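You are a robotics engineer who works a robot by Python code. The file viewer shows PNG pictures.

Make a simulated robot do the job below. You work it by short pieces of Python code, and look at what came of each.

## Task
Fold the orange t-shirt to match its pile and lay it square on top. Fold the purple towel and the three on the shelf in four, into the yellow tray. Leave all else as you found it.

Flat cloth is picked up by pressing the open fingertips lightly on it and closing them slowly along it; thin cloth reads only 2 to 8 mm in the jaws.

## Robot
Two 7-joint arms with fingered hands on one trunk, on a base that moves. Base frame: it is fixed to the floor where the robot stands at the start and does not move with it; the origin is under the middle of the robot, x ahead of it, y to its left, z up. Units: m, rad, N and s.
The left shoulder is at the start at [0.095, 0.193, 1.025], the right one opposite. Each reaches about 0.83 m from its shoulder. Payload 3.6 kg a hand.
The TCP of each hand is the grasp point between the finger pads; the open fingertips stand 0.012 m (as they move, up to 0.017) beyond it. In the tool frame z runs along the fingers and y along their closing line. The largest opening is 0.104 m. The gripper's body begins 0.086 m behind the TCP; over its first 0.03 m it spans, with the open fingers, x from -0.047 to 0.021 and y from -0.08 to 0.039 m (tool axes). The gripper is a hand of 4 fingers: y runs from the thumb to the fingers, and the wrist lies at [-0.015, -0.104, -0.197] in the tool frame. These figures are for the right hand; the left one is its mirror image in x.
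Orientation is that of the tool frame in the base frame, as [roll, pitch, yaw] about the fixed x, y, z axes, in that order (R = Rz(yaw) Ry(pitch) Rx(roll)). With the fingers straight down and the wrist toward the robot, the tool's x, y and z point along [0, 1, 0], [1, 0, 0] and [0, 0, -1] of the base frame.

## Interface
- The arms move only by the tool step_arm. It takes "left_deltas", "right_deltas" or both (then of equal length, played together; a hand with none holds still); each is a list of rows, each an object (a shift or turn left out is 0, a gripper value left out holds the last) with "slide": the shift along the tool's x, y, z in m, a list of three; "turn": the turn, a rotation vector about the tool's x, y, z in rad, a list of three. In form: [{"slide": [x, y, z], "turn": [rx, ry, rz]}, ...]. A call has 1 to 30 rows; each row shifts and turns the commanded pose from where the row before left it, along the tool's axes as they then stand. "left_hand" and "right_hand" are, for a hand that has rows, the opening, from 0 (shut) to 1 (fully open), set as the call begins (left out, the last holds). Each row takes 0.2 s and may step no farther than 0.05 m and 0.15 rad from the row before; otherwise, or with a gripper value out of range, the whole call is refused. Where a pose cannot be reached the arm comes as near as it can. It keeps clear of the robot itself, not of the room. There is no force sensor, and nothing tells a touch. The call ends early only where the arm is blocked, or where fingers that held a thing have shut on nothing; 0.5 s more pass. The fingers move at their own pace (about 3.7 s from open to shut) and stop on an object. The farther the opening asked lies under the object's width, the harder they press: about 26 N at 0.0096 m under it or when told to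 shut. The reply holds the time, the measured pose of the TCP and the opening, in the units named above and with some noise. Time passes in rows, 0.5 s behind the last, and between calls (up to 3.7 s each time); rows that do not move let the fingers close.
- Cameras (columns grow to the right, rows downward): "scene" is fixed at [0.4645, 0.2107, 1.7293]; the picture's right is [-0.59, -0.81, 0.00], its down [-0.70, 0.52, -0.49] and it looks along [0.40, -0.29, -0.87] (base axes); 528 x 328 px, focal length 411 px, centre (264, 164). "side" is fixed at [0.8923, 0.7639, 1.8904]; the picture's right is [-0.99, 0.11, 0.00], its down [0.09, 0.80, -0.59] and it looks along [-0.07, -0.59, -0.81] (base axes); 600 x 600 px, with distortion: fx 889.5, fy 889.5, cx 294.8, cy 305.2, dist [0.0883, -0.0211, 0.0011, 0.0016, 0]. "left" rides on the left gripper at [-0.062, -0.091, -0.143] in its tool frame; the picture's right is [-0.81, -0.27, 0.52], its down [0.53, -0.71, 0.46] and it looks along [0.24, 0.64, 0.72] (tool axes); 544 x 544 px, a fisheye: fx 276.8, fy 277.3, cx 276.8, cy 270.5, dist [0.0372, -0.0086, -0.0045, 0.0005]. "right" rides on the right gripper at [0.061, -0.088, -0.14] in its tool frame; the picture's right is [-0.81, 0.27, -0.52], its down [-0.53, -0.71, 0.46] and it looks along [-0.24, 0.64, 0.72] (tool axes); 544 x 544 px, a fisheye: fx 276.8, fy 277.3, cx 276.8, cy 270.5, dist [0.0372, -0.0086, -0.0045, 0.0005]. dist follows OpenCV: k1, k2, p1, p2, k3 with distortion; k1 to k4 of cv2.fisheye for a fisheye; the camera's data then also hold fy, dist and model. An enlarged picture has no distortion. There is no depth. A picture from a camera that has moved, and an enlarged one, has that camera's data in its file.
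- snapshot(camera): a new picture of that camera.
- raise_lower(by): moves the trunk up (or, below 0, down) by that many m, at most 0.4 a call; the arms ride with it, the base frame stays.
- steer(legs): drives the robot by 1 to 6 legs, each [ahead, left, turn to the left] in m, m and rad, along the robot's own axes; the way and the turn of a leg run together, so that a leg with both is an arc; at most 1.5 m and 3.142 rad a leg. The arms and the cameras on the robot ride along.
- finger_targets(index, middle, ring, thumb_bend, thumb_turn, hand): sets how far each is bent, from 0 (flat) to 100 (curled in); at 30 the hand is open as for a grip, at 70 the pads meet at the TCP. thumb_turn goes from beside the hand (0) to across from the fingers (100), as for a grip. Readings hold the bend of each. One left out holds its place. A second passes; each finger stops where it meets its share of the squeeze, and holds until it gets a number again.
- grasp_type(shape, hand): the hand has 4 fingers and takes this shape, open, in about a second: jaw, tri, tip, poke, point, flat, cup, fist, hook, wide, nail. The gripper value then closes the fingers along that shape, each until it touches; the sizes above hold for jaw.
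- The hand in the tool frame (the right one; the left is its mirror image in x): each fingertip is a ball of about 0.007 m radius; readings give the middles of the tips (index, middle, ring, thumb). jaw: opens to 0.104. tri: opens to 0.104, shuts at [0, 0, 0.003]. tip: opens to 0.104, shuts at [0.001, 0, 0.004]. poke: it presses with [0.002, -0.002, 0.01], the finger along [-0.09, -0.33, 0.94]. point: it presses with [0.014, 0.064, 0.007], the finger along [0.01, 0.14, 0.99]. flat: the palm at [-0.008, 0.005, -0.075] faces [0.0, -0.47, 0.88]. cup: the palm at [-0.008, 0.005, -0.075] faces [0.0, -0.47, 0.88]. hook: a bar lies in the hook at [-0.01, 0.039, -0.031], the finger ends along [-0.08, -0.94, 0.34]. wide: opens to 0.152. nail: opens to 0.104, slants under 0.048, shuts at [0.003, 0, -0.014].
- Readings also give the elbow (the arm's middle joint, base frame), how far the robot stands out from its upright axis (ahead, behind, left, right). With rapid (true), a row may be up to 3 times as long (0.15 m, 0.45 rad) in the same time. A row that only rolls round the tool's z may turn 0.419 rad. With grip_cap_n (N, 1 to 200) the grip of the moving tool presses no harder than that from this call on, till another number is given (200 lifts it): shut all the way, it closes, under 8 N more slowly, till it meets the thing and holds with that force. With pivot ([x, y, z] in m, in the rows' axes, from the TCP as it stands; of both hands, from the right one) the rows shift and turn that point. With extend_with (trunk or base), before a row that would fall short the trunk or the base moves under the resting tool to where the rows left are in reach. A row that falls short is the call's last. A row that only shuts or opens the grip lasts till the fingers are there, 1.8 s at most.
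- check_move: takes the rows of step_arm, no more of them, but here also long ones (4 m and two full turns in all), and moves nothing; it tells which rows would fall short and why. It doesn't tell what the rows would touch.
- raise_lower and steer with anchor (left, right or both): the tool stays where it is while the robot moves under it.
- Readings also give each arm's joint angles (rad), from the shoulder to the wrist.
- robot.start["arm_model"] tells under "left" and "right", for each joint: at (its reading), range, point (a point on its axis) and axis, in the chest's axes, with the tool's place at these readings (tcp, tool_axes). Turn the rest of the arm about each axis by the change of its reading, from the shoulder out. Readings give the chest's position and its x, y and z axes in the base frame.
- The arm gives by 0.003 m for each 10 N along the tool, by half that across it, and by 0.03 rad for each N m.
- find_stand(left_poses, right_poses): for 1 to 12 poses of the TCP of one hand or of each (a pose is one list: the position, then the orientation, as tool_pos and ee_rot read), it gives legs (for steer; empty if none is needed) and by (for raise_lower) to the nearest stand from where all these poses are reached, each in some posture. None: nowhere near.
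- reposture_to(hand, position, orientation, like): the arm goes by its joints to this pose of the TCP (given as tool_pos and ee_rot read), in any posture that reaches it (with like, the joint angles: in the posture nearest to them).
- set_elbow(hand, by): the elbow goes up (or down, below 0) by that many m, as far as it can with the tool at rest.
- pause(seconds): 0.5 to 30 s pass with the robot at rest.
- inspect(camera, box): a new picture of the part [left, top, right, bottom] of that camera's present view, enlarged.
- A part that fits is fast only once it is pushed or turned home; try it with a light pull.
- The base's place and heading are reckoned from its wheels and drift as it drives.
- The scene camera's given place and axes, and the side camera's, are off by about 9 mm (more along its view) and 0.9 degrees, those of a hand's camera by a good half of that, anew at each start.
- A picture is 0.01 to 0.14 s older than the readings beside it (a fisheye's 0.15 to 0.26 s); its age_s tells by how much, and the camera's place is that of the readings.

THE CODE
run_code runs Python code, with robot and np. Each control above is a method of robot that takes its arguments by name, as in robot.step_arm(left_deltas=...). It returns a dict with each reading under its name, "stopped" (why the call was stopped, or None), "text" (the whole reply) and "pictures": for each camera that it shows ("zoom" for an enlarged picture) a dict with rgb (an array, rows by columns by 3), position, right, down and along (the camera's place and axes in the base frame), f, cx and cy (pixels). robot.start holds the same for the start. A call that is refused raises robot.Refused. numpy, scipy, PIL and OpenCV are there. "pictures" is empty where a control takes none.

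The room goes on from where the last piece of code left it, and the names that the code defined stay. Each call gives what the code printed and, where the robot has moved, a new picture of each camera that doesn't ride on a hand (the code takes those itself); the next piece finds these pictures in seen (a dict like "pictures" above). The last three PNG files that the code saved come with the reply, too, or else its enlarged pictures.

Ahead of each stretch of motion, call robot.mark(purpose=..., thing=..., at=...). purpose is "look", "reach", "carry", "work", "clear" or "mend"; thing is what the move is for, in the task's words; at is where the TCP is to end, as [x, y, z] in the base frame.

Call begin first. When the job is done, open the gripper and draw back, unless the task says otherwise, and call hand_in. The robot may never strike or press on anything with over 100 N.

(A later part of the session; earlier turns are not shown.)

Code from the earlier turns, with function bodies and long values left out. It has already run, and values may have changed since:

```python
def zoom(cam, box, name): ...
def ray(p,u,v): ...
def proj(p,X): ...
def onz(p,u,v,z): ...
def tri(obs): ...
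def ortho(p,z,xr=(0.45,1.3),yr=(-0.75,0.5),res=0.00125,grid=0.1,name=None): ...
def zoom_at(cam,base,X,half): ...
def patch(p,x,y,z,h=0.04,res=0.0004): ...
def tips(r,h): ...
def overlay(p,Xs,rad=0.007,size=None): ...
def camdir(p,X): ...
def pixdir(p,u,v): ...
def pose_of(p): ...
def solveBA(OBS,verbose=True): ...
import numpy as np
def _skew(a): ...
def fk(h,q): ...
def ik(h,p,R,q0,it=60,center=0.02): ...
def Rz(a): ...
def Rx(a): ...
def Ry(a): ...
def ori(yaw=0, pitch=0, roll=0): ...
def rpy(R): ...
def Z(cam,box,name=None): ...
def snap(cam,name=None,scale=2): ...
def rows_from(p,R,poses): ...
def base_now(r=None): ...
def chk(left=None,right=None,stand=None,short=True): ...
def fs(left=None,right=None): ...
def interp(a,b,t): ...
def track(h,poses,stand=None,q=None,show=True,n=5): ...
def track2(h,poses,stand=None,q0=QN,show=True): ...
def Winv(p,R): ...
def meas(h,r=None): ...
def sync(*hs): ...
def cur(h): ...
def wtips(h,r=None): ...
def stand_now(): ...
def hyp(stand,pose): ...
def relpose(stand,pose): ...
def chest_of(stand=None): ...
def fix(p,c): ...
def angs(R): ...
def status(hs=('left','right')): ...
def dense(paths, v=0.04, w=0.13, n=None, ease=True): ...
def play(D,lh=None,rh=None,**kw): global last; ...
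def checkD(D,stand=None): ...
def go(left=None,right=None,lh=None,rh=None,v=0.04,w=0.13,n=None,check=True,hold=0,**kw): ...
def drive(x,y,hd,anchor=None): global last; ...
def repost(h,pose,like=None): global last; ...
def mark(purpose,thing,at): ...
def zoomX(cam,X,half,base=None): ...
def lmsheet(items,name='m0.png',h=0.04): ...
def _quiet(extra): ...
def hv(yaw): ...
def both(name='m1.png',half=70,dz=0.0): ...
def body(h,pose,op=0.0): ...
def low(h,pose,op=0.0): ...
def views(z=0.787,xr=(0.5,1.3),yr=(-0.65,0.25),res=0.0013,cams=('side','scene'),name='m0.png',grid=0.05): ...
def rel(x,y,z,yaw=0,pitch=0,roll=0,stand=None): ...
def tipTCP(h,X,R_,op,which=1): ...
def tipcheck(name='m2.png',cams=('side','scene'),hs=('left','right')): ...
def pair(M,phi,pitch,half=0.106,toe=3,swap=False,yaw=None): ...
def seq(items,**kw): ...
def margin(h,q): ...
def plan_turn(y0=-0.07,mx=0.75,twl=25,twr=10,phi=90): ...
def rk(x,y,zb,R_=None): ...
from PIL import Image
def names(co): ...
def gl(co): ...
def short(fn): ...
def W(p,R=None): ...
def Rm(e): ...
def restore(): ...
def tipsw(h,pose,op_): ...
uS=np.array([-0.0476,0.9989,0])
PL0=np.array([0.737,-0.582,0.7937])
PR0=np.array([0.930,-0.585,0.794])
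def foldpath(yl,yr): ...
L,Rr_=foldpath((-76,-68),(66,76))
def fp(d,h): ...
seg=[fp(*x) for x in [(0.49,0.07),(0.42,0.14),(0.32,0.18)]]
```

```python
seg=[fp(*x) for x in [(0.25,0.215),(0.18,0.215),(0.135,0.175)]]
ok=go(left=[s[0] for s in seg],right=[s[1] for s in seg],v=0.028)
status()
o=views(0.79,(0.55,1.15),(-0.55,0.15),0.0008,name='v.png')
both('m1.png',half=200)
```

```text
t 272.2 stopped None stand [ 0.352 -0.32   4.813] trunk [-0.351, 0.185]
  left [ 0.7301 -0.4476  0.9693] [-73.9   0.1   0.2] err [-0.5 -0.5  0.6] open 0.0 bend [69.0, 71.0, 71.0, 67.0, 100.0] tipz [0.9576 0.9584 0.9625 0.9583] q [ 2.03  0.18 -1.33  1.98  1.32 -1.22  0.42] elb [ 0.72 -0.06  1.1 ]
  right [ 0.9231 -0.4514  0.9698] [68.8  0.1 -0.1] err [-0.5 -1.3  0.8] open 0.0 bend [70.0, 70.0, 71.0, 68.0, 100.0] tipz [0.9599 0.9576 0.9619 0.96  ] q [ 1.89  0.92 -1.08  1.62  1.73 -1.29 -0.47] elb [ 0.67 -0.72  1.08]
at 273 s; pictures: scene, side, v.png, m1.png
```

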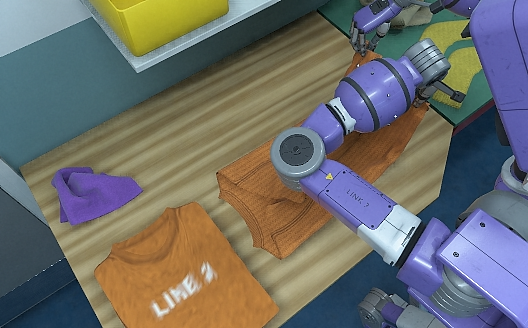

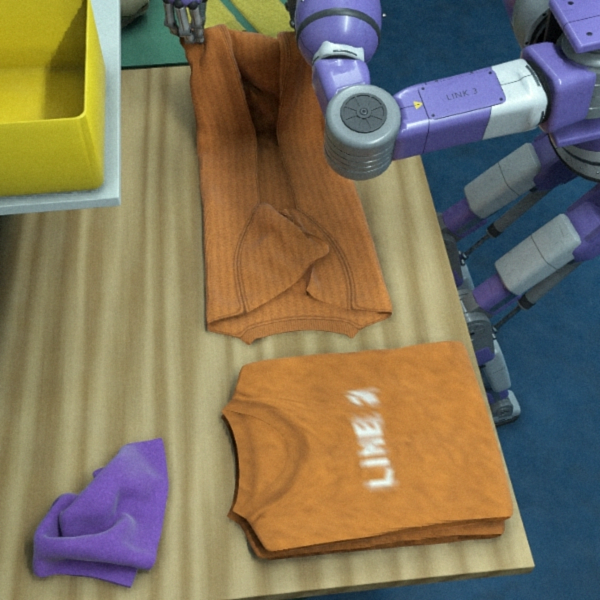

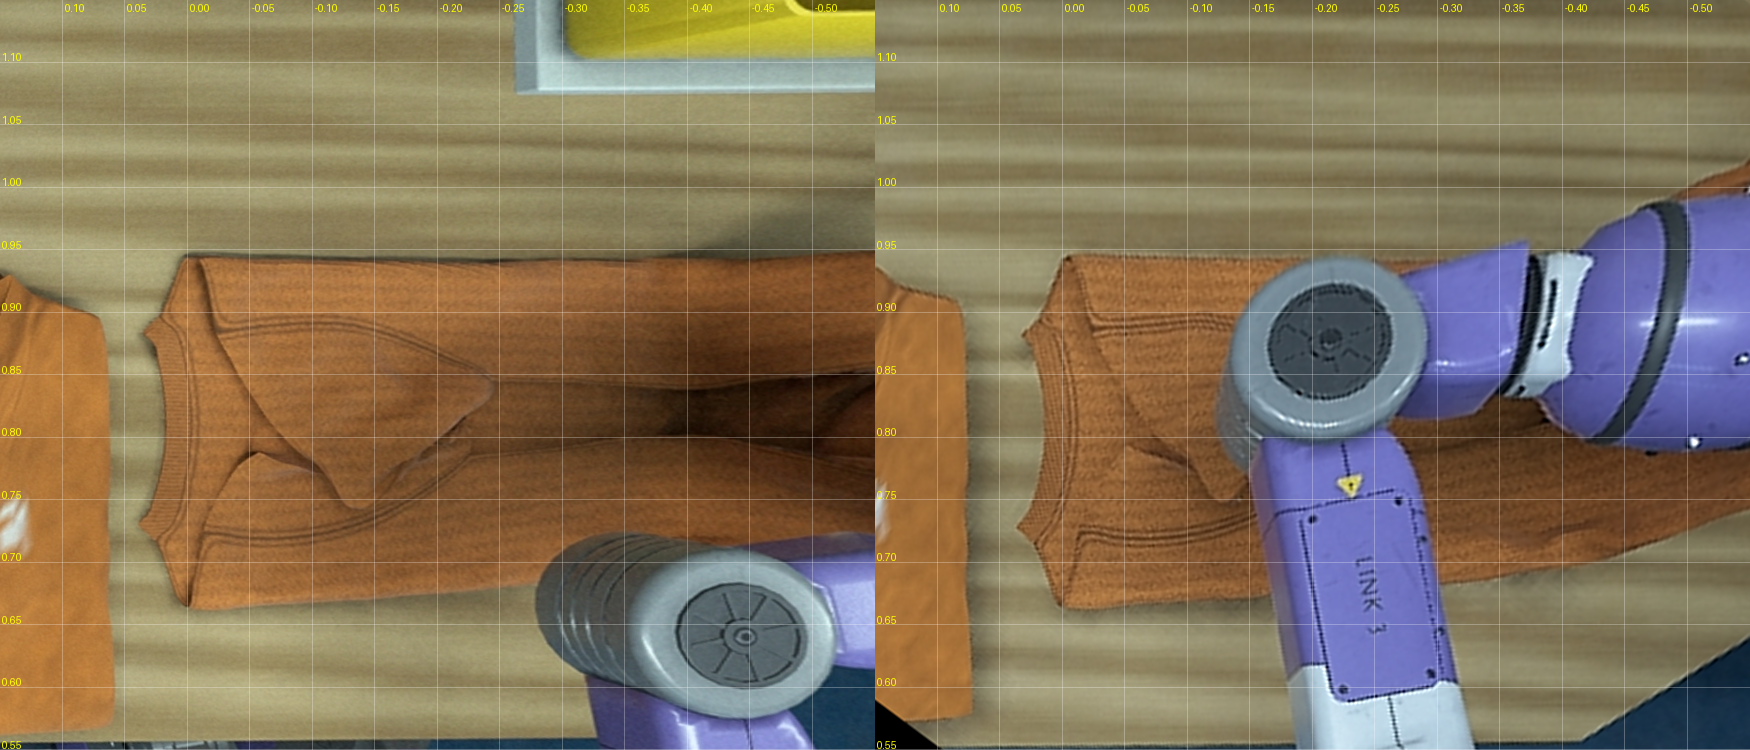

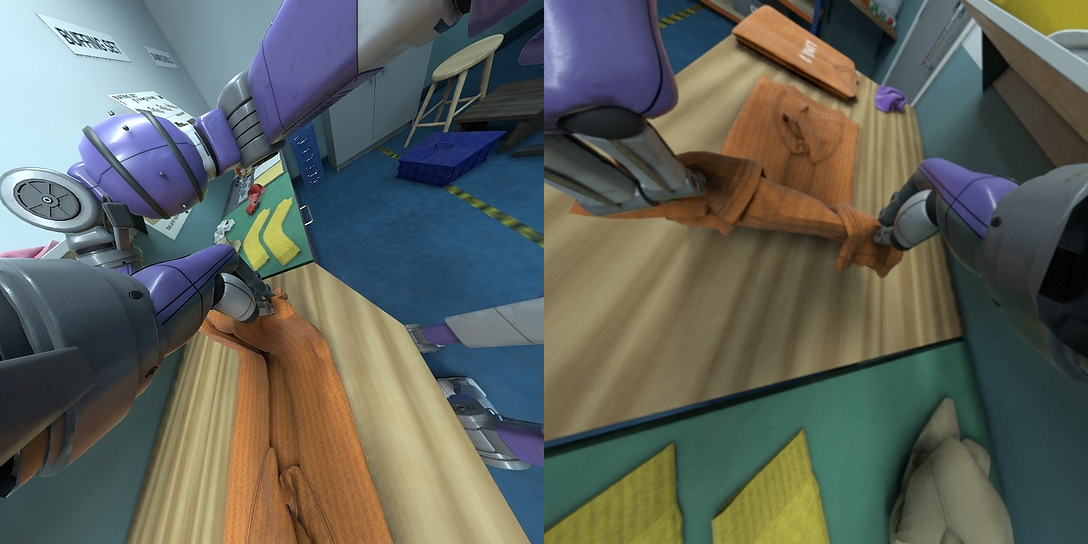

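```python
mark('work','orange t-shirt',(0.712,-0.102,0.812))
seg=[fp(*x) for x in [(0.22,0.185),(0.33,0.155),(0.42,0.085),(0.465,0.04),(0.481,0.019)]]
seg=[((s[0][0]+[-0.002*i/4,0,0],s[0][1]),(s[1][0]+[0.001*i/4,0,0],s[1][1])) for i,s in enumerate(seg)]
ok=go(left=[s[0] for s in seg],right=[s[1] for s in seg],v=0.026)
status()
o=views(0.79,(0.55,1.15),(-0.55,0.15),0.0008,name='v.png')
both('m1.png',half=160)
```

```text
t 276.5 stopped None stand [ 0.352 -0.32   4.813] trunk [-0.351, 0.185]
  left [ 0.7122 -0.1023  0.8145] [-68.6   0.2   0. ] err [ 0.1 -0.8  1.8] open 0.0 bend [69.0, 71.0, 71.0, 67.0, 100.0] tipz [0.8028 0.8028 0.8063 0.8035] q [ 1.51  1.34 -1.3   2.23  1.6  -0.82 -0.55] elb [0.47 0.18 1.07]
  right [ 0.9075 -0.106   0.8149] [75.4  0.2 -0.2] err [-0.6 -1.5  1.9] open 0.0 bend [70.0, 70.0, 71.0, 68.0, 100.0] tipz [0.8041 0.8027 0.807  0.8055] q [ 1.78  0.03 -1.37  1.09  1.33 -0.95 -0.26] elb [ 0.74 -0.46  1.02]
at 277 s; pictures: scene, side, v.png, m1.png
```

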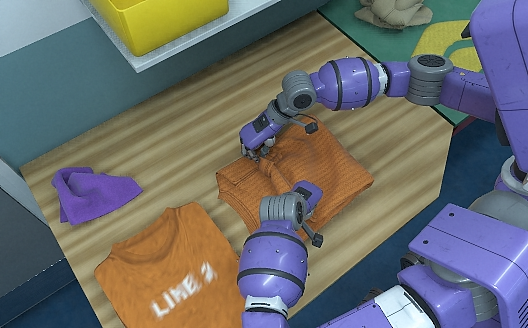

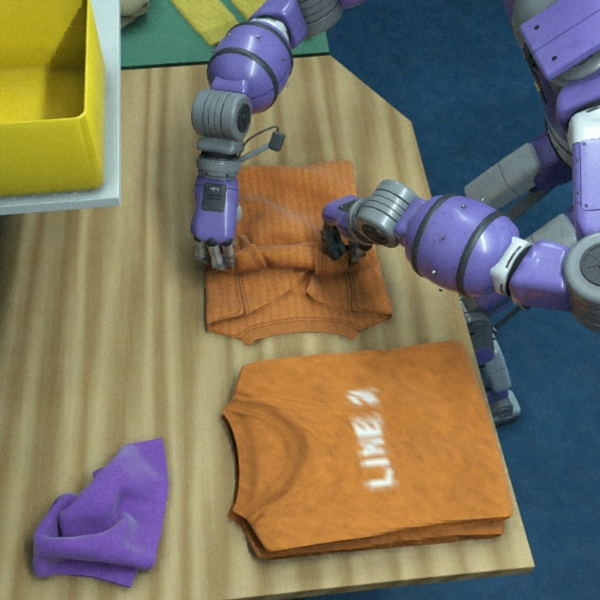

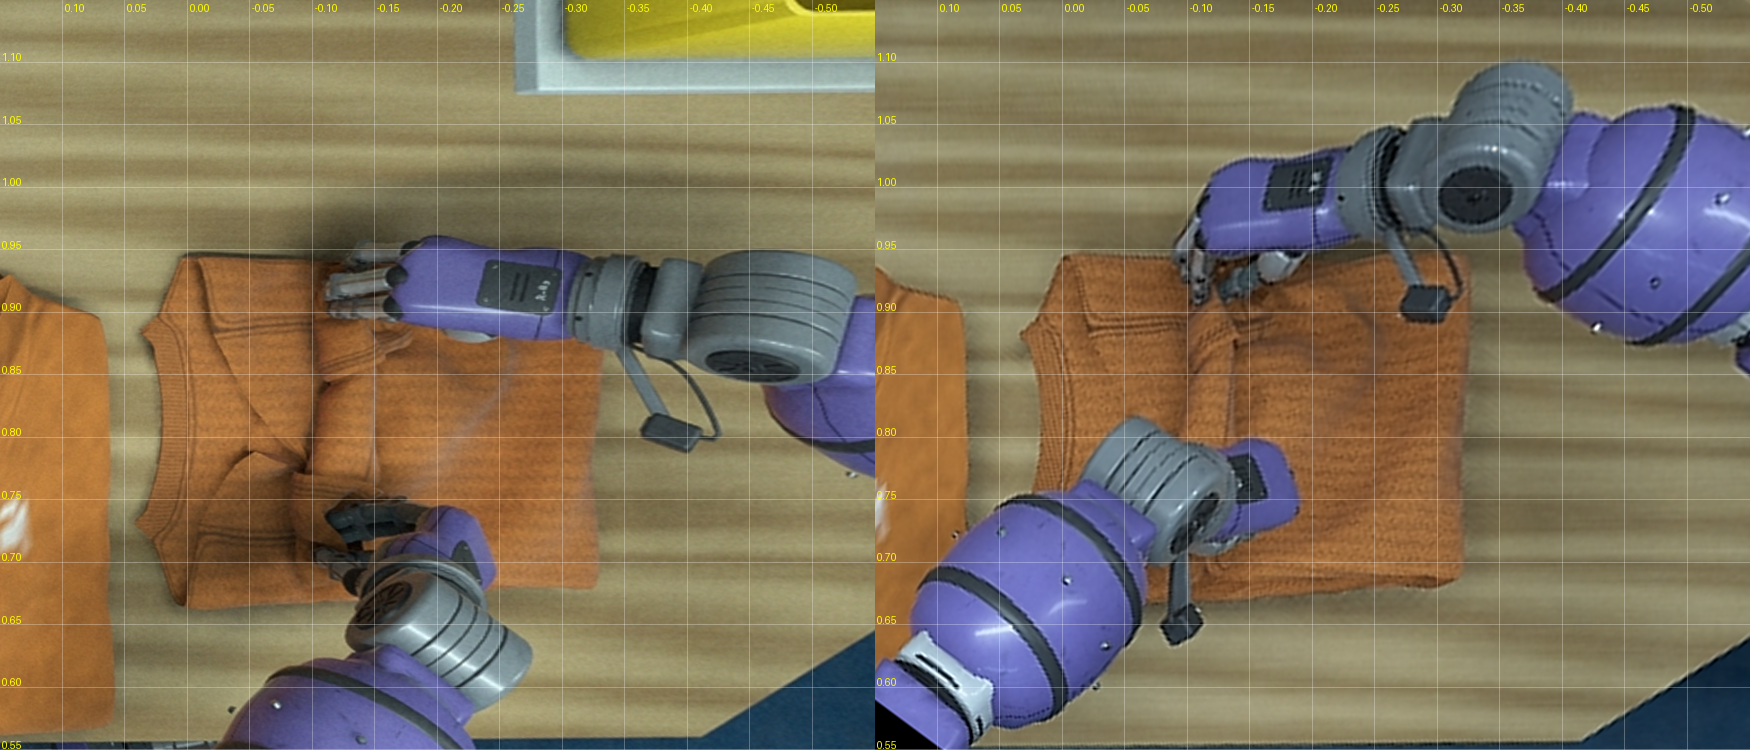

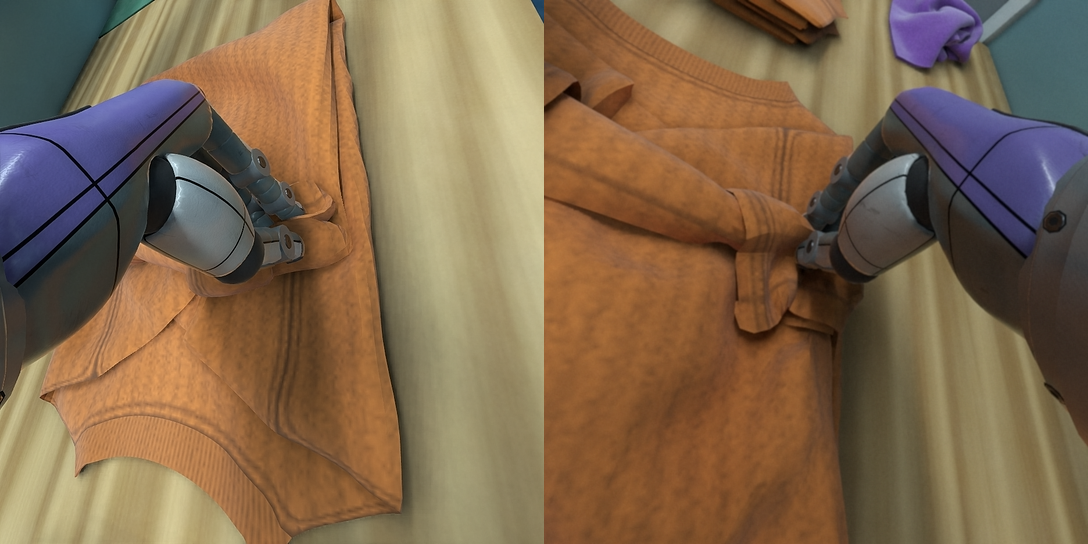

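```python
mark('clear','orange t-shirt',(0.715,-0.14,0.86))
cl,cr=cur('left'),cur('right')
ok=go(left=[(cl[0]+[0,0.012,0.001],cl[1])],right=[(cr[0]+[0,0.012,0.001],cr[1])],lh=0.3,rh=0.3,n=6)
ok=go(left=[(cl[0]+[0,0.012,0.025],cl[1]),(cl[0]+[0.005,-0.04,0.05],ori(-70,-10))],right=[(cr[0]+[0,0.012,0.025],cr[1]),(cr[0]+[-0.005,-0.04,0.05],ori(76,10))],lh=0.45,rh=0.45,v=0.02)
status()
o=views(0.80,(0.6,1.05),(-0.4,0.1),0.0006,name='v.png')
both('m1.png',half=160)
```

```text
t 280.8 stopped None stand [ 0.352 -0.32   4.813] trunk [-0.351, 0.185]
  left [ 0.717  -0.142   0.8637] [-69.8  -9.8   0. ] err [-0.1 -0.5  1. ] open 0.0463 bend [52.0, 52.0, 52.0, 54.0, 100.0] tipz [0.8478 0.8478 0.8502 0.8585] q [ 1.73  1.13 -1.29  2.3   1.48 -1.16 -0.18] elb [0.54 0.16 1.07]
  right [ 0.9026 -0.145   0.8639] [75.9  9.8  0.1] err [-0.5 -0.5  0.9] open 0.0461 bend [52.0, 52.0, 52.0, 52.0, 100.0] tipz [0.8581 0.8581 0.8611 0.849 ] q [ 1.77  0.27 -1.29  1.41  1.36 -0.88 -0.22] elb [ 0.74 -0.53  1.02]
at 281 s; pictures: scene, side, v.png, m1.png
```

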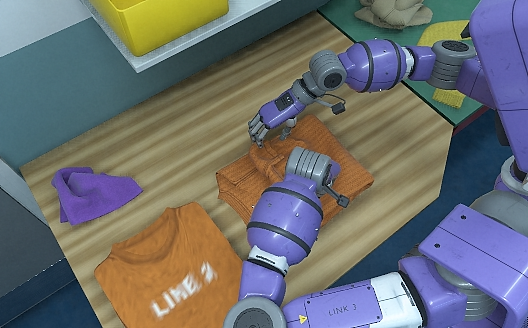

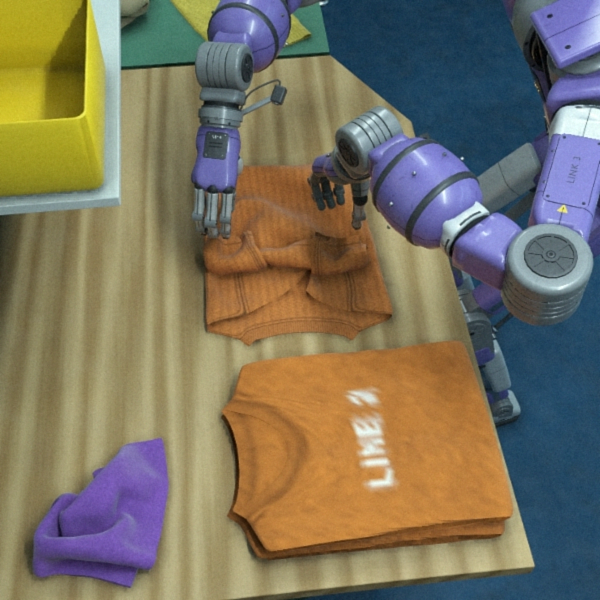

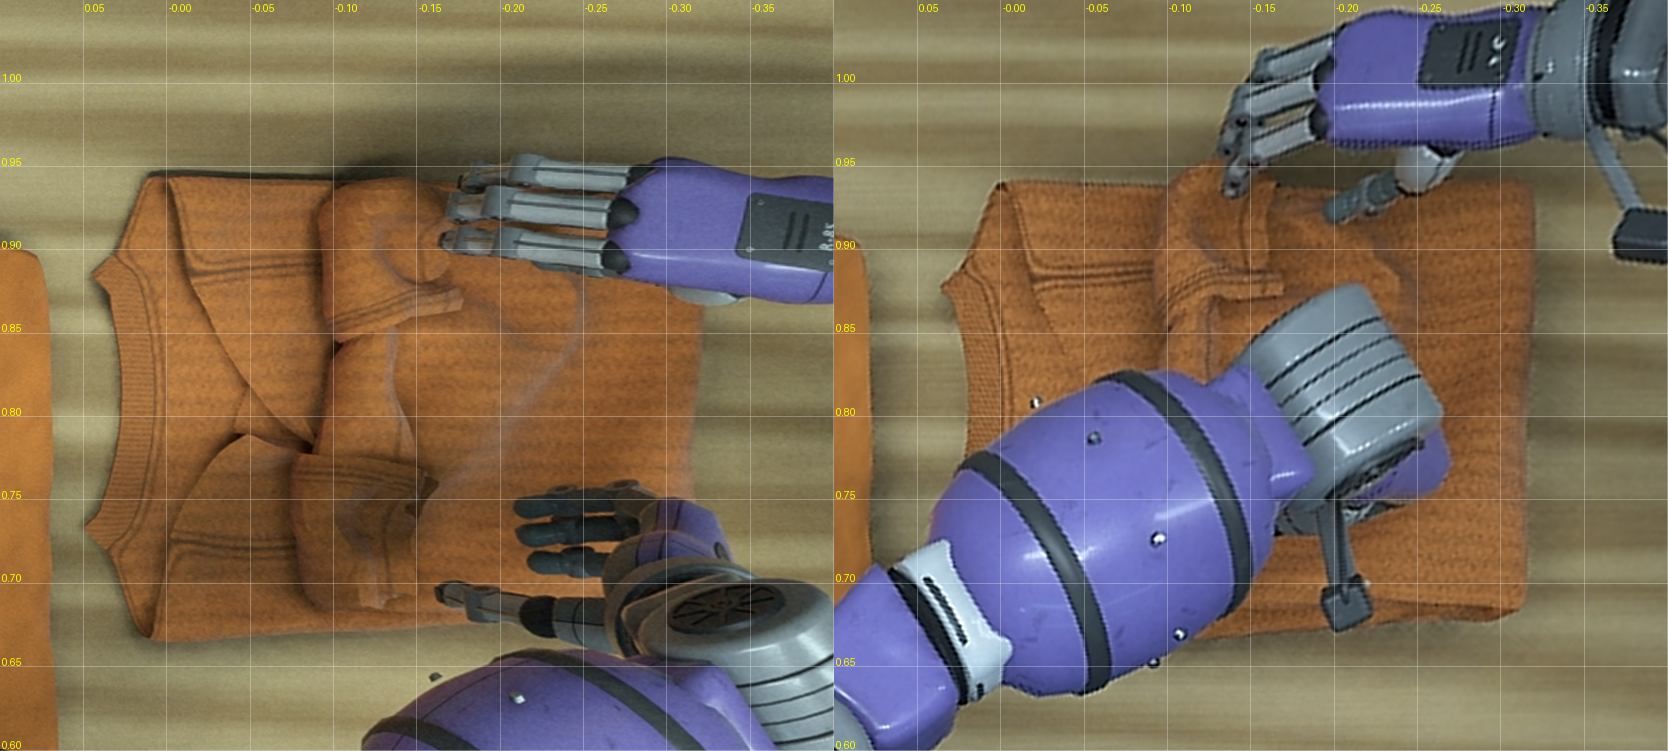

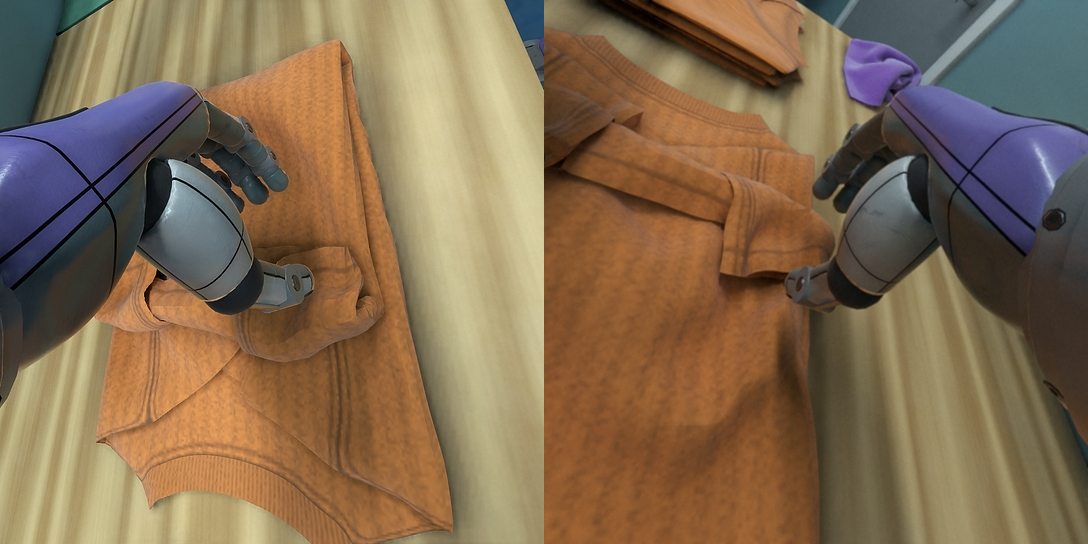

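```python
a2=zoomX('side',(0.81,-0.13,0.80),100)
b2=zoomX('scene',(0.89,-0.13,0.80),36)
Image.fromarray(a2['rgb']).resize((1200,1200),Image.LANCZOS).save('za.png'); Image.fromarray(b2['rgb']).resize((1320,820),Image.LANCZOS).save('zb.png')
cR=zoomX('right',(0.86,-0.14,0.805),70); cL=zoomX('left',(0.72,-0.13,0.805),70)
Image.fromarray(np.hstack([cL['rgb'],cR['rgb']])).resize((1632,816),Image.LANCZOS).save('zc.png')
```

```text
at 281 s; pictures: za.png, zb.png, zc.png
```

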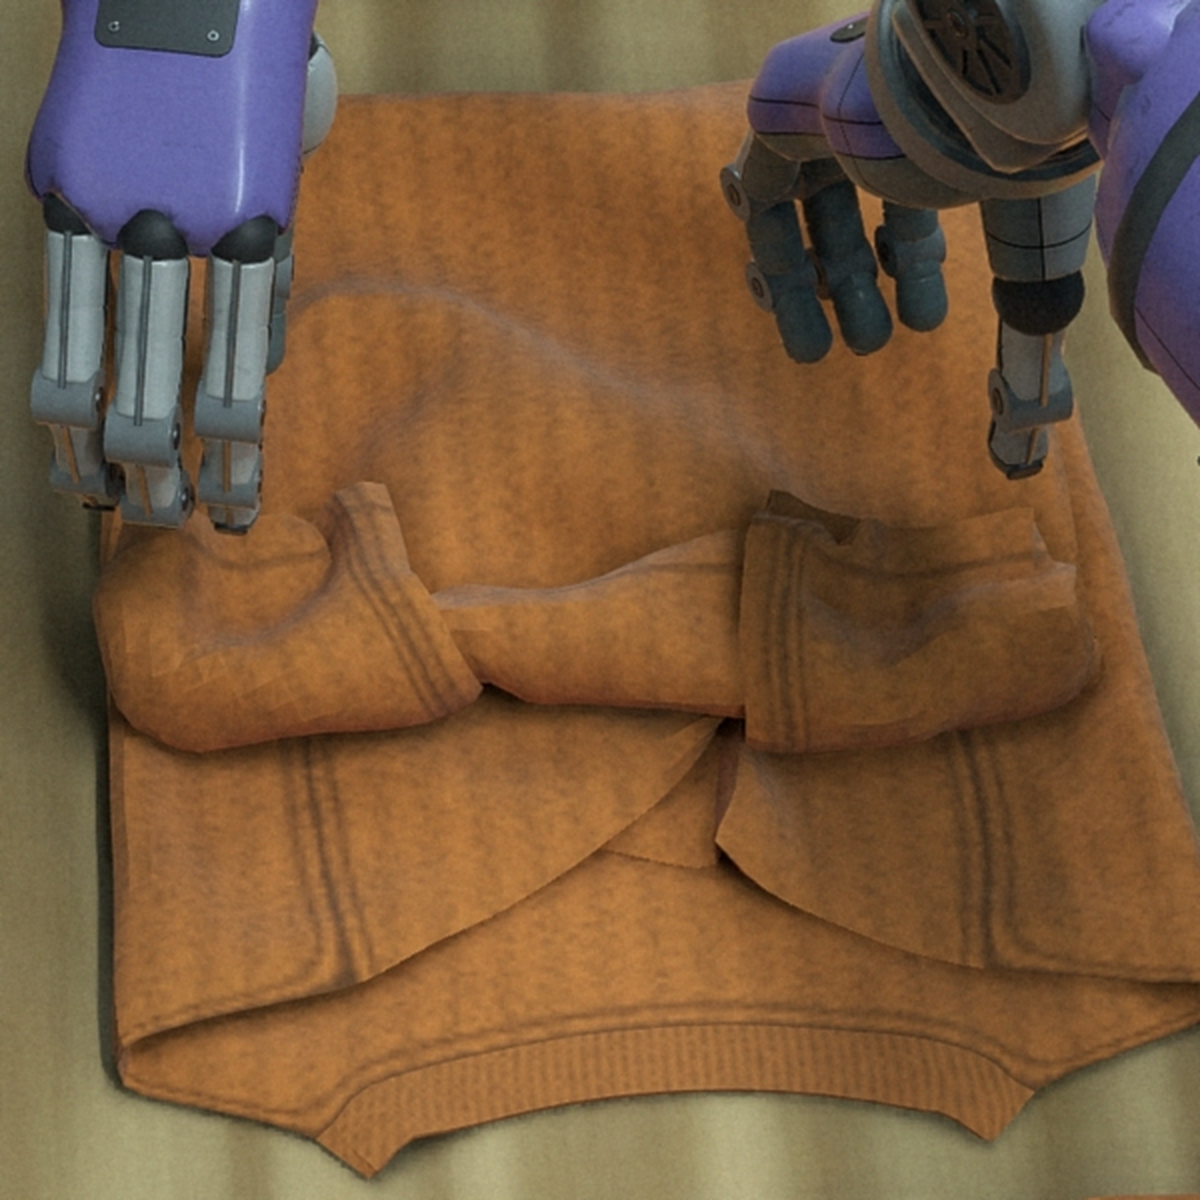

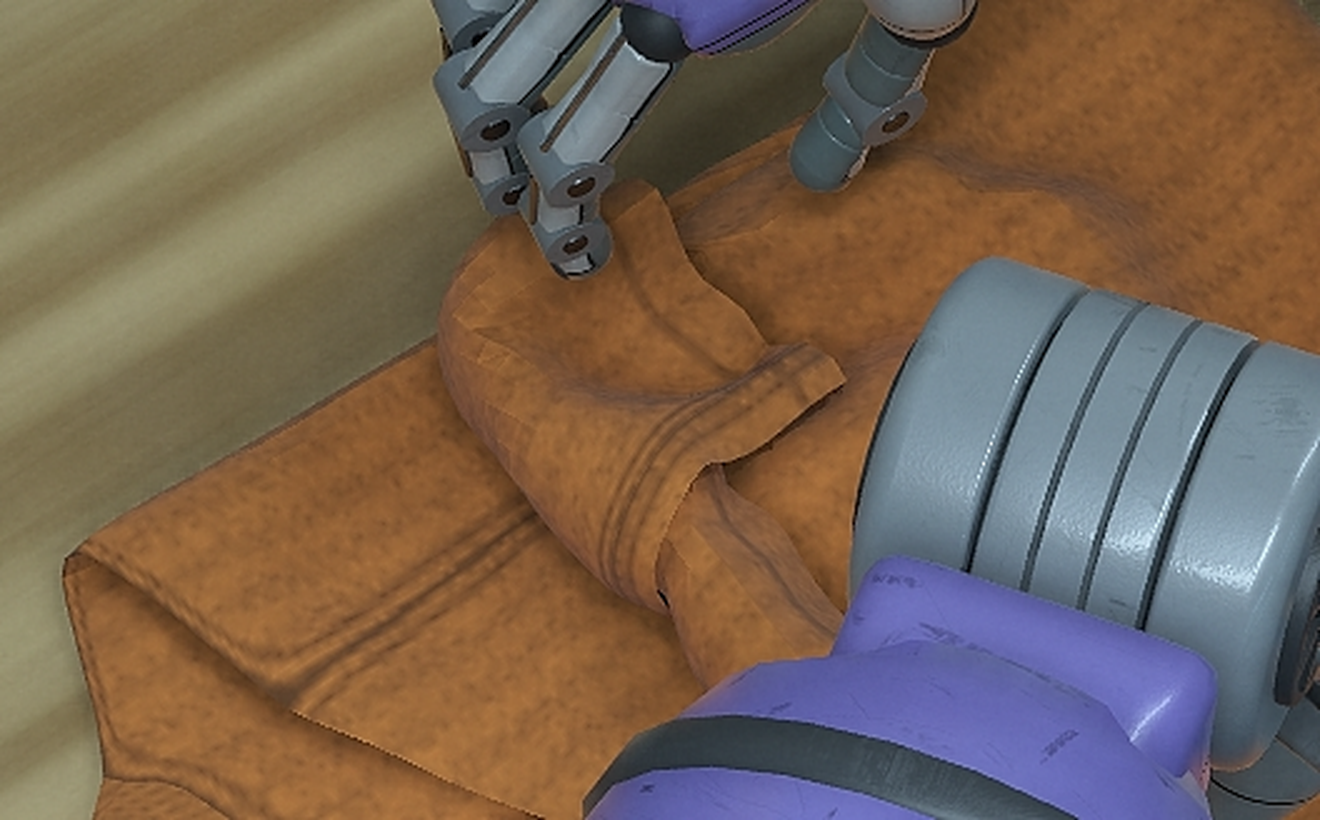

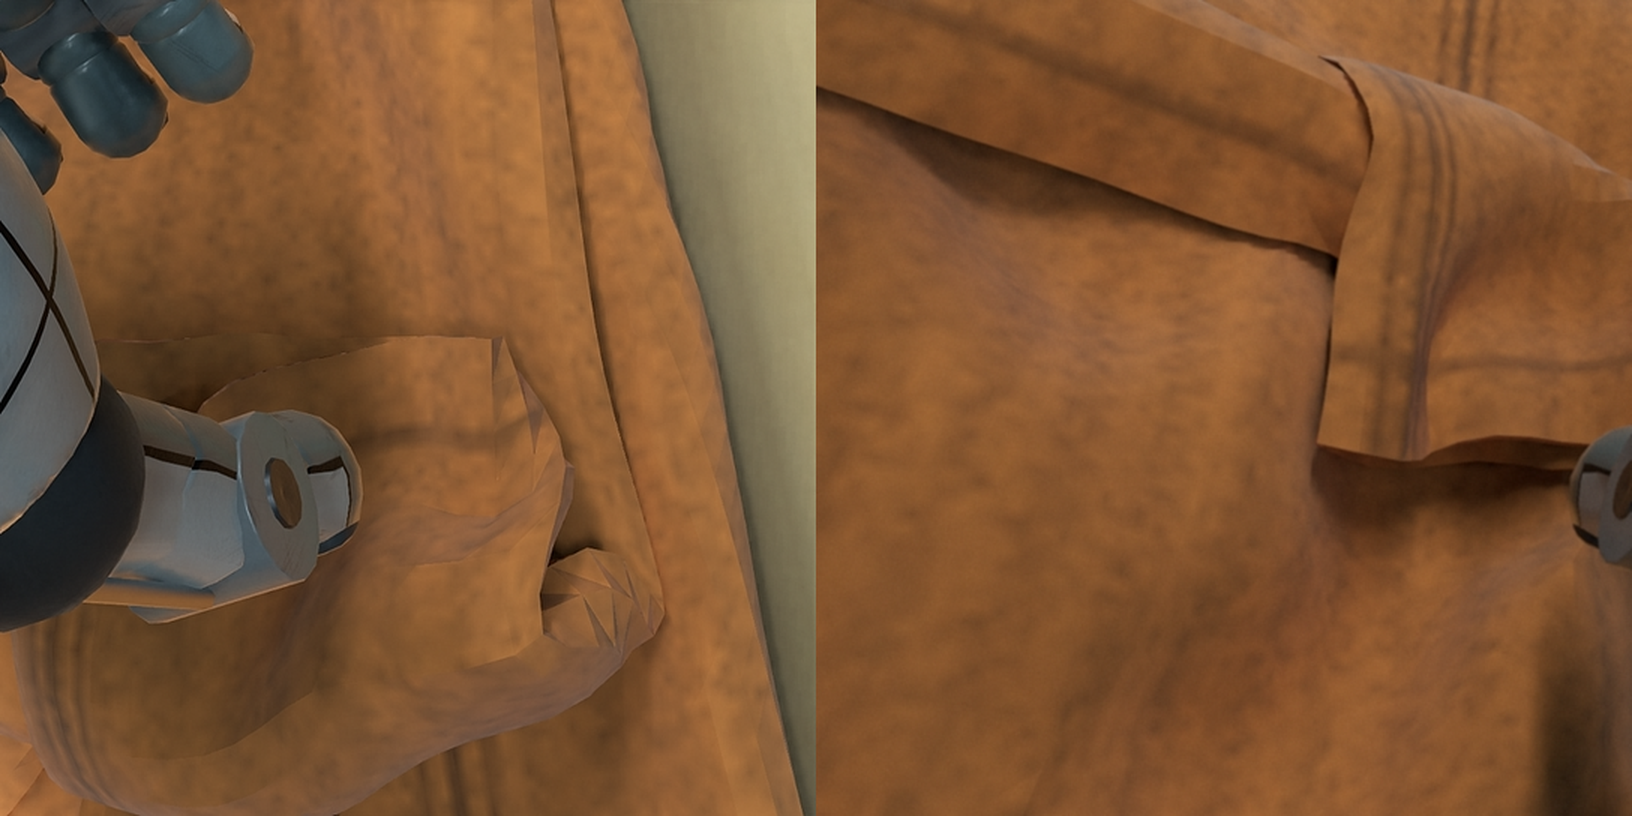

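```python
print('far seam end',tri([(a2,385/2,485/2),(b2,845/2.5,380/2.5),(cR,(1318-816)/1.5,443/1.5)]))
print('far seam/body',tri([(a2,432/2,595/2),(b2,712/2.5,465/2.5)]))
print('near outer corner',tri([(a2,1032/2,510/2),(cL,503/1.5,338/1.5)]))
print('near outer 2',tri([(a2,1075/2,565/2),(cL,572/1.5,465/1.5)]))
for nm,uv in [('hem far',(640,185)),('hem far2',(755,335))]:
    for z in (0.805,0.815,0.825): 
        X=onz(b2,uv[0]/2.5,uv[1]/2.5,z); print(nm,np.round(X,3),np.round(proj(a2,X)*2))
```

```text
far seam end (array([ 0.86397247, -0.15963666,  0.81902611]), [0.0008839126924103038, 0.0011601079632057574, 0.0006186760275780659])
far seam/body (array([ 0.85767759, -0.1180283 ,  0.82608568]), [0.0034365072236239723, 0.0034365072236239346])
near outer corner (array([ 0.69629866, -0.13119648,  0.82034668]), [0.000746662555923471, 0.000746662555923598])
near outer 2 (array([ 0.68824152, -0.11274263,  0.81953723]), [6.604518498446483e-05, 6.604518498438844e-05])
hem far [ 0.94  -0.16   0.805] [[103. 538.]]
hem far [ 0.935 -0.156  0.815] [[121. 523.]]
hem far [ 0.929 -0.152  0.825] [[138. 508.]]
hem far2 [ 0.891 -0.157  0.805] [[287. 533.]]
hem far2 [ 0.887 -0.153  0.815] [[304. 518.]]
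hem far2 [ 0.882 -0.149  0.825] [[321. 503.]]
at 281 s; pictures: none, as the robot has not moved
```

```python
def jawTCP(h,X,R_,op_,which):
    T_=tipsw(h,(np.zeros(3),R_),op_)
    return np.array(X)-(T_[3] if which=='thumb' else T_[:2].mean(0))
stroke=[(-0.075,0.822),(-0.075,0.805),(-0.035,0.805),(-0.012,0.811),(0.012,0.821),(0.04,0.817),(0.065,0.806),(0.095,0.8035)]
def rake(pl_,pr_,yl=-72,yr=80,op_=0.095):
    A=[];Bq=[]
    for dy,z in stroke:
        R1=ori(yl,pl_); R2=ori(yr,pr_)
        A.append((jawTCP('left',(0.738,-0.092+dy,z),R1,op_,'fingers'),R1))
        Bq.append((jawTCP('right',(0.897,-0.105+dy*1.06,z),R2,op_,'thumb'),R2))
    return A,Bq
for pl_,pr_,yl in [(-30,28,-72),(-22,22,-72),(-22,22,-82),(-16,22,-82)]:
    A,Bq=rake(pl_,pr_,yl)
    print(pl_,pr_,yl,chk(left=A,right=Bq)[:300])
    print(np.round(tipsw('left',A[1],0.095),3).tolist(),np.round(tipsw('right',Bq[1],0.095),3).tolist())
```

```text
-30 28 -72 every row is in reach
[[0.73, -0.17, 0.805], [0.746, -0.164, 0.805], [0.763, -0.162, 0.808], [0.706, -0.078, 0.861]] [[0.908, -0.087, 0.856], [0.925, -0.09, 0.856], [0.941, -0.094, 0.86], [0.897, -0.184, 0.805]]
-22 22 -72 every row is in reach
[[0.73, -0.17, 0.805], [0.746, -0.164, 0.805], [0.763, -0.161, 0.808], [0.704, -0.071, 0.847]] [[0.909, -0.083, 0.845], [0.926, -0.086, 0.845], [0.942, -0.089, 0.849], [0.897, -0.184, 0.805]]
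-22 22 -82 every row is in reach
[[0.73, -0.168, 0.805], [0.746, -0.166, 0.805], [0.764, -0.166, 0.808], [0.721, -0.067, 0.847]] [[0.909, -0.083, 0.845], [0.926, -0.086, 0.845], [0.942, -0.089, 0.849], [0.897, -0.184, 0.805]]
-16 22 -82 every row is in reach
[[0.73, -0.168, 0.805], [0.746, -0.166, 0.805], [0.764, -0.165, 0.809], [0.721, -0.063, 0.836]] [[0.909, -0.083, 0.845], [0.926, -0.086, 0.845], [0.942, -0.089, 0.849], [0.897, -0.184, 0.805]]
at 281 s; pictures: scene, side
```

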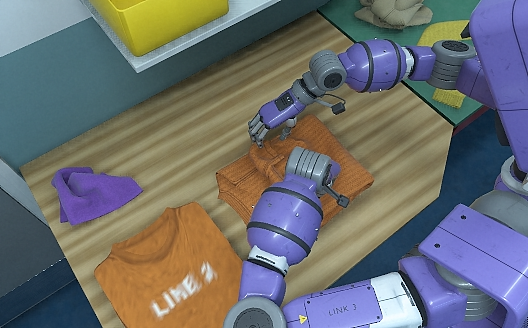

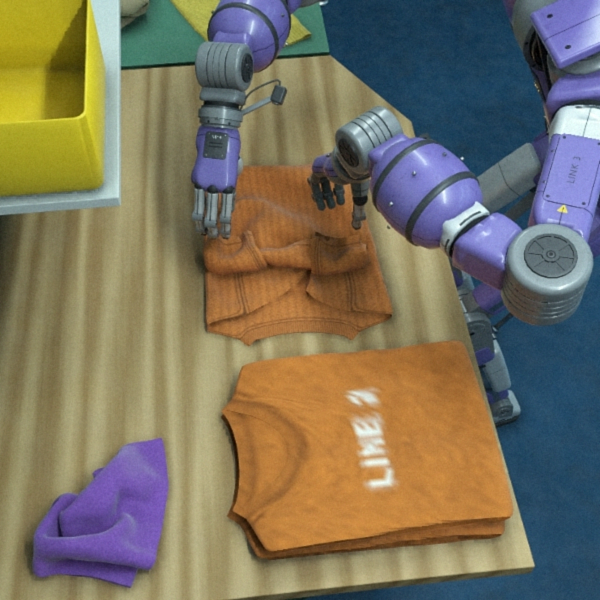

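```python
mark('work','orange t-shirt hem',(0.72,0.04,0.83))
A,Bq=rake(-30,28,-74)
A=[(p_+[-0.014,0,0],R_) for p_,R_ in A]
ok=go(left=[(A[0][0]+[0,0,0.012],A[0][1])],right=[(Bq[0][0]+[0,0,0.012],Bq[0][1])],lh=0.91,rh=0.91,n=7)
ok=go(left=A[1:3],right=Bq[1:3],v=0.012)
status()
both('m1.png',half=150)
```

```text
t 284.5 stopped None stand [ 0.352 -0.32   4.813] trunk [-0.351, 0.185]
  left [ 0.7092 -0.0851  0.8367] [-73.9 -29.8   0.2] err [ 0.1 -0.9  1. ] open 0.0949 bend [33.0, 34.0, 34.0, 33.0, 98.0] tipz [0.7999 0.7988 0.8022 0.8544] q [ 1.77  1.05 -1.38  2.23  1.39 -1.46 -0.22] elb [0.56 0.15 1.06]
  right [ 0.9047 -0.0955  0.8347] [80.1 28.1  0.1] err [-0.6 -0.3  1. ] open 0.0943 bend [33.0, 34.0, 34.0, 34.0, 98.0] tipz [0.8506 0.8488 0.8541 0.7992] q [ 1.54  0.2  -1.17  1.27  1.57 -0.61 -0.69] elb [ 0.72 -0.51  0.96]
at 285 s; pictures: scene, side, m1.png
```

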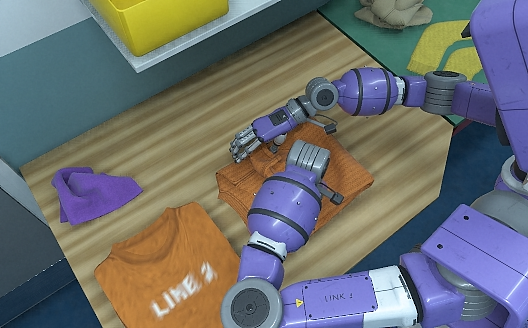

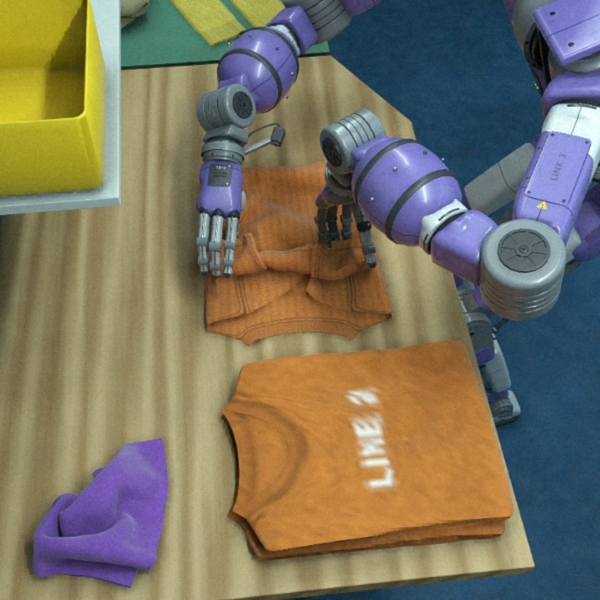

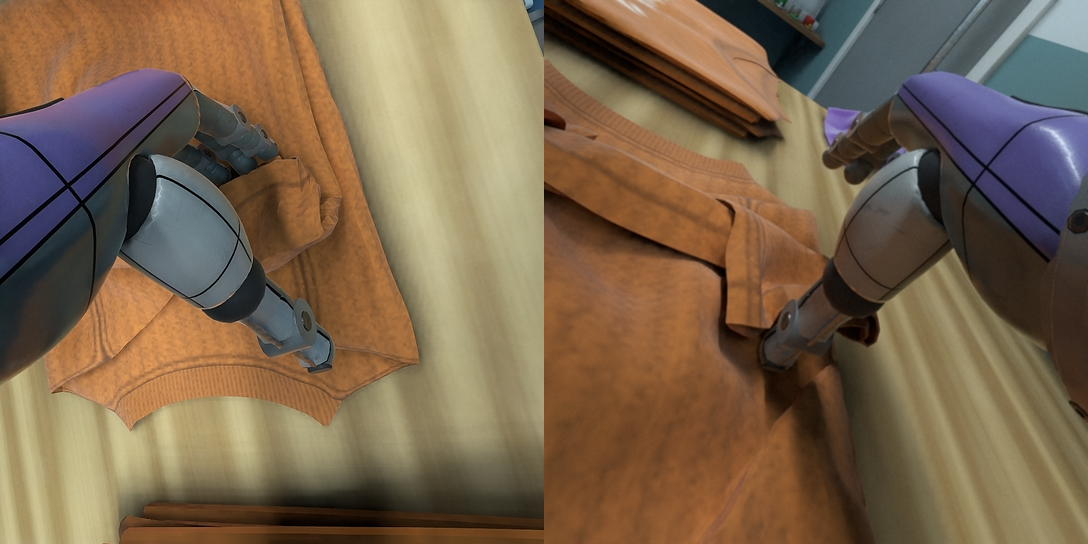

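```python
ok=go(left=A[3:6],right=Bq[3:6],v=0.012)
status()
both('m1.png',half=150)
a2=zoomX('side',(0.81,-0.10,0.80),110); Image.fromarray(a2['rgb']).resize((900,900),Image.LANCZOS).save('za.png')
```

```text
t 286.7 stopped None stand [ 0.352 -0.32   4.813] trunk [-0.351, 0.185]
  left [ 0.7096 -0.0097  0.8487] [-73.8 -29.9   0.2] err [ 0.5 -0.5  1. ] open 0.0949 bend [33.0, 34.0, 34.0, 33.0, 98.0] tipz [0.8118 0.8107 0.8141 0.8665] q [ 1.79  1.25 -1.36  2.17  1.48 -1.43 -0.48] elb [0.51 0.18 1.08]
  right [ 0.9046 -0.0157  0.8469] [80.1 28.1 -0. ] err [-0.7  0.   1.2] open 0.0943 bend [33.0, 34.0, 34.0, 34.0, 98.0] tipz [0.8628 0.861  0.8664 0.8114] q [ 1.64 -0.04 -1.23  1.01  1.6  -0.56 -0.69] elb [ 0.72 -0.44  0.98]
at 287 s; pictures: scene, side, m1.png, za.png
```

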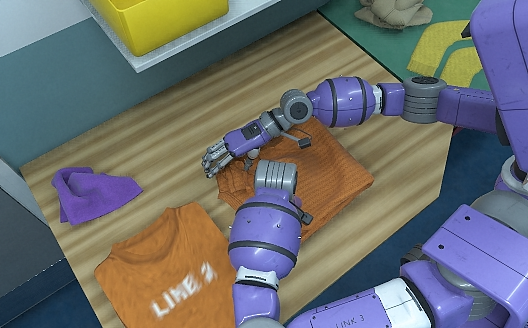

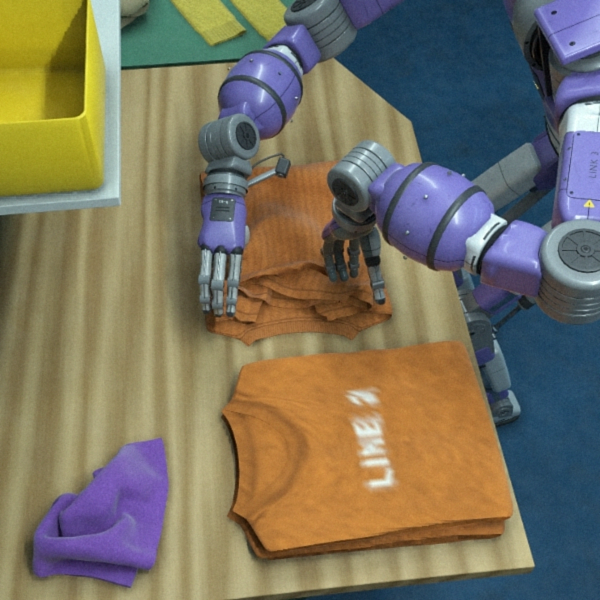

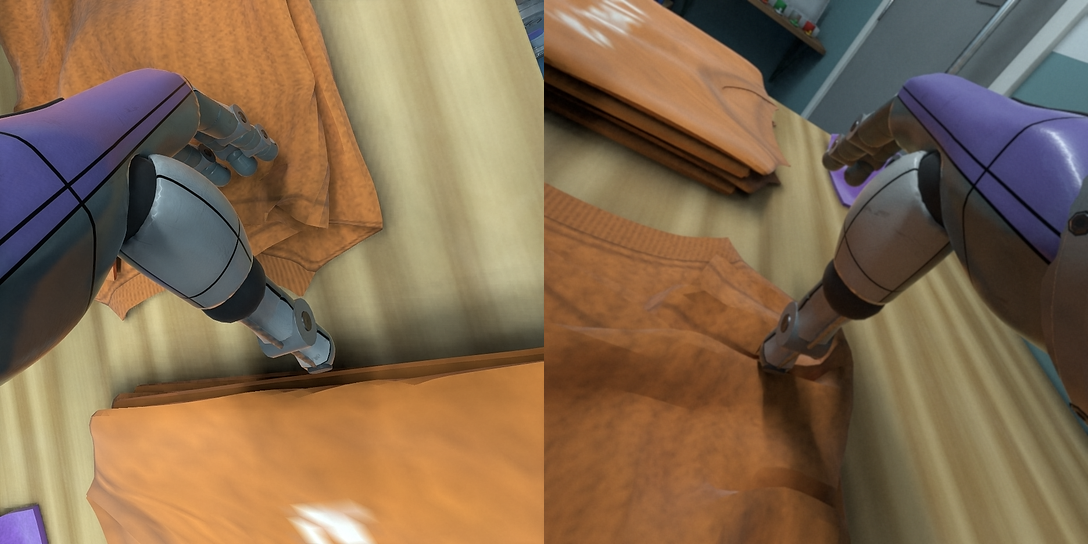

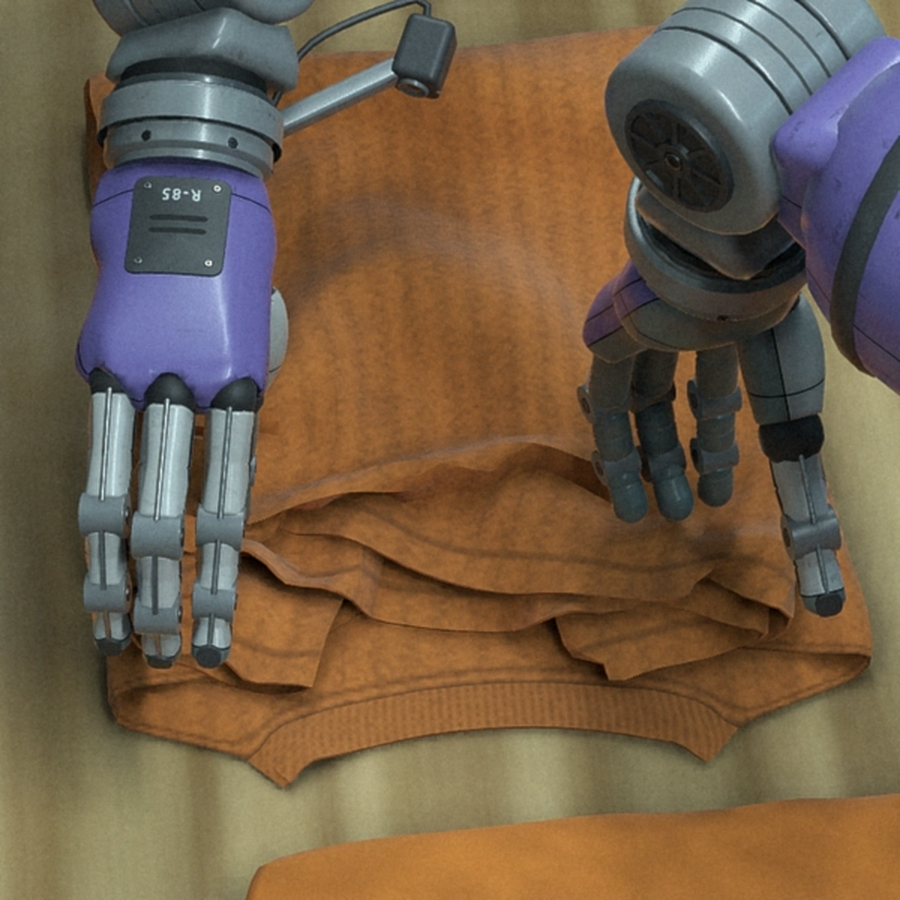

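```python
ok=go(left=A[6:8],right=Bq[6:8],v=0.012)
mark('clear','orange t-shirt',(0.72,0.05,0.88))
ok=go(left=[(A[7][0]+[0,0.008,0.02],A[7][1]),((0.70,0.03,0.89),ori(-60,-12))],right=[(Bq[7][0]+[0,0.008,0.02],Bq[7][1]),((0.93,-0.10,0.89),ori(60,12))],v=0.03)
status()
o=views(0.795,(0.6,1.05),(-0.4,0.1),0.0006,name='v.png')
both('m1.png',half=200)
a2=zoomX('side',(0.81,-0.10,0.80),110); Image.fromarray(a2['rgb']).resize((900,900),Image.LANCZOS).save('za.png')
```

```text
t 290.8 stopped None stand [ 0.352 -0.32   4.813] trunk [-0.351, 0.185]
  left [0.7007 0.0289 0.8907] [-60.  -12.2   0.1] err [ 0.7 -1.1  0.7] open 0.0949 bend [33.0, 34.0, 34.0, 33.0, 98.0] tipz [0.868  0.8678 0.8721 0.8924] q [ 1.79  1.58 -1.29  2.14  1.79 -1.17 -0.63] elb [0.41 0.19 1.12]
  right [ 0.9302 -0.1004  0.8909] [60.  12.1 -0.1] err [ 0.2 -0.4  0.9] open 0.0943 bend [33.0, 34.0, 34.0, 34.0, 98.0] tipz [0.8922 0.8905 0.896  0.8696] q [ 2.05  0.16 -1.66  1.35  1.23 -0.64  0.39] elb [ 0.76 -0.5   1.1 ]
at 291 s; pictures: scene, side, v.png, m1.png, za.png
```

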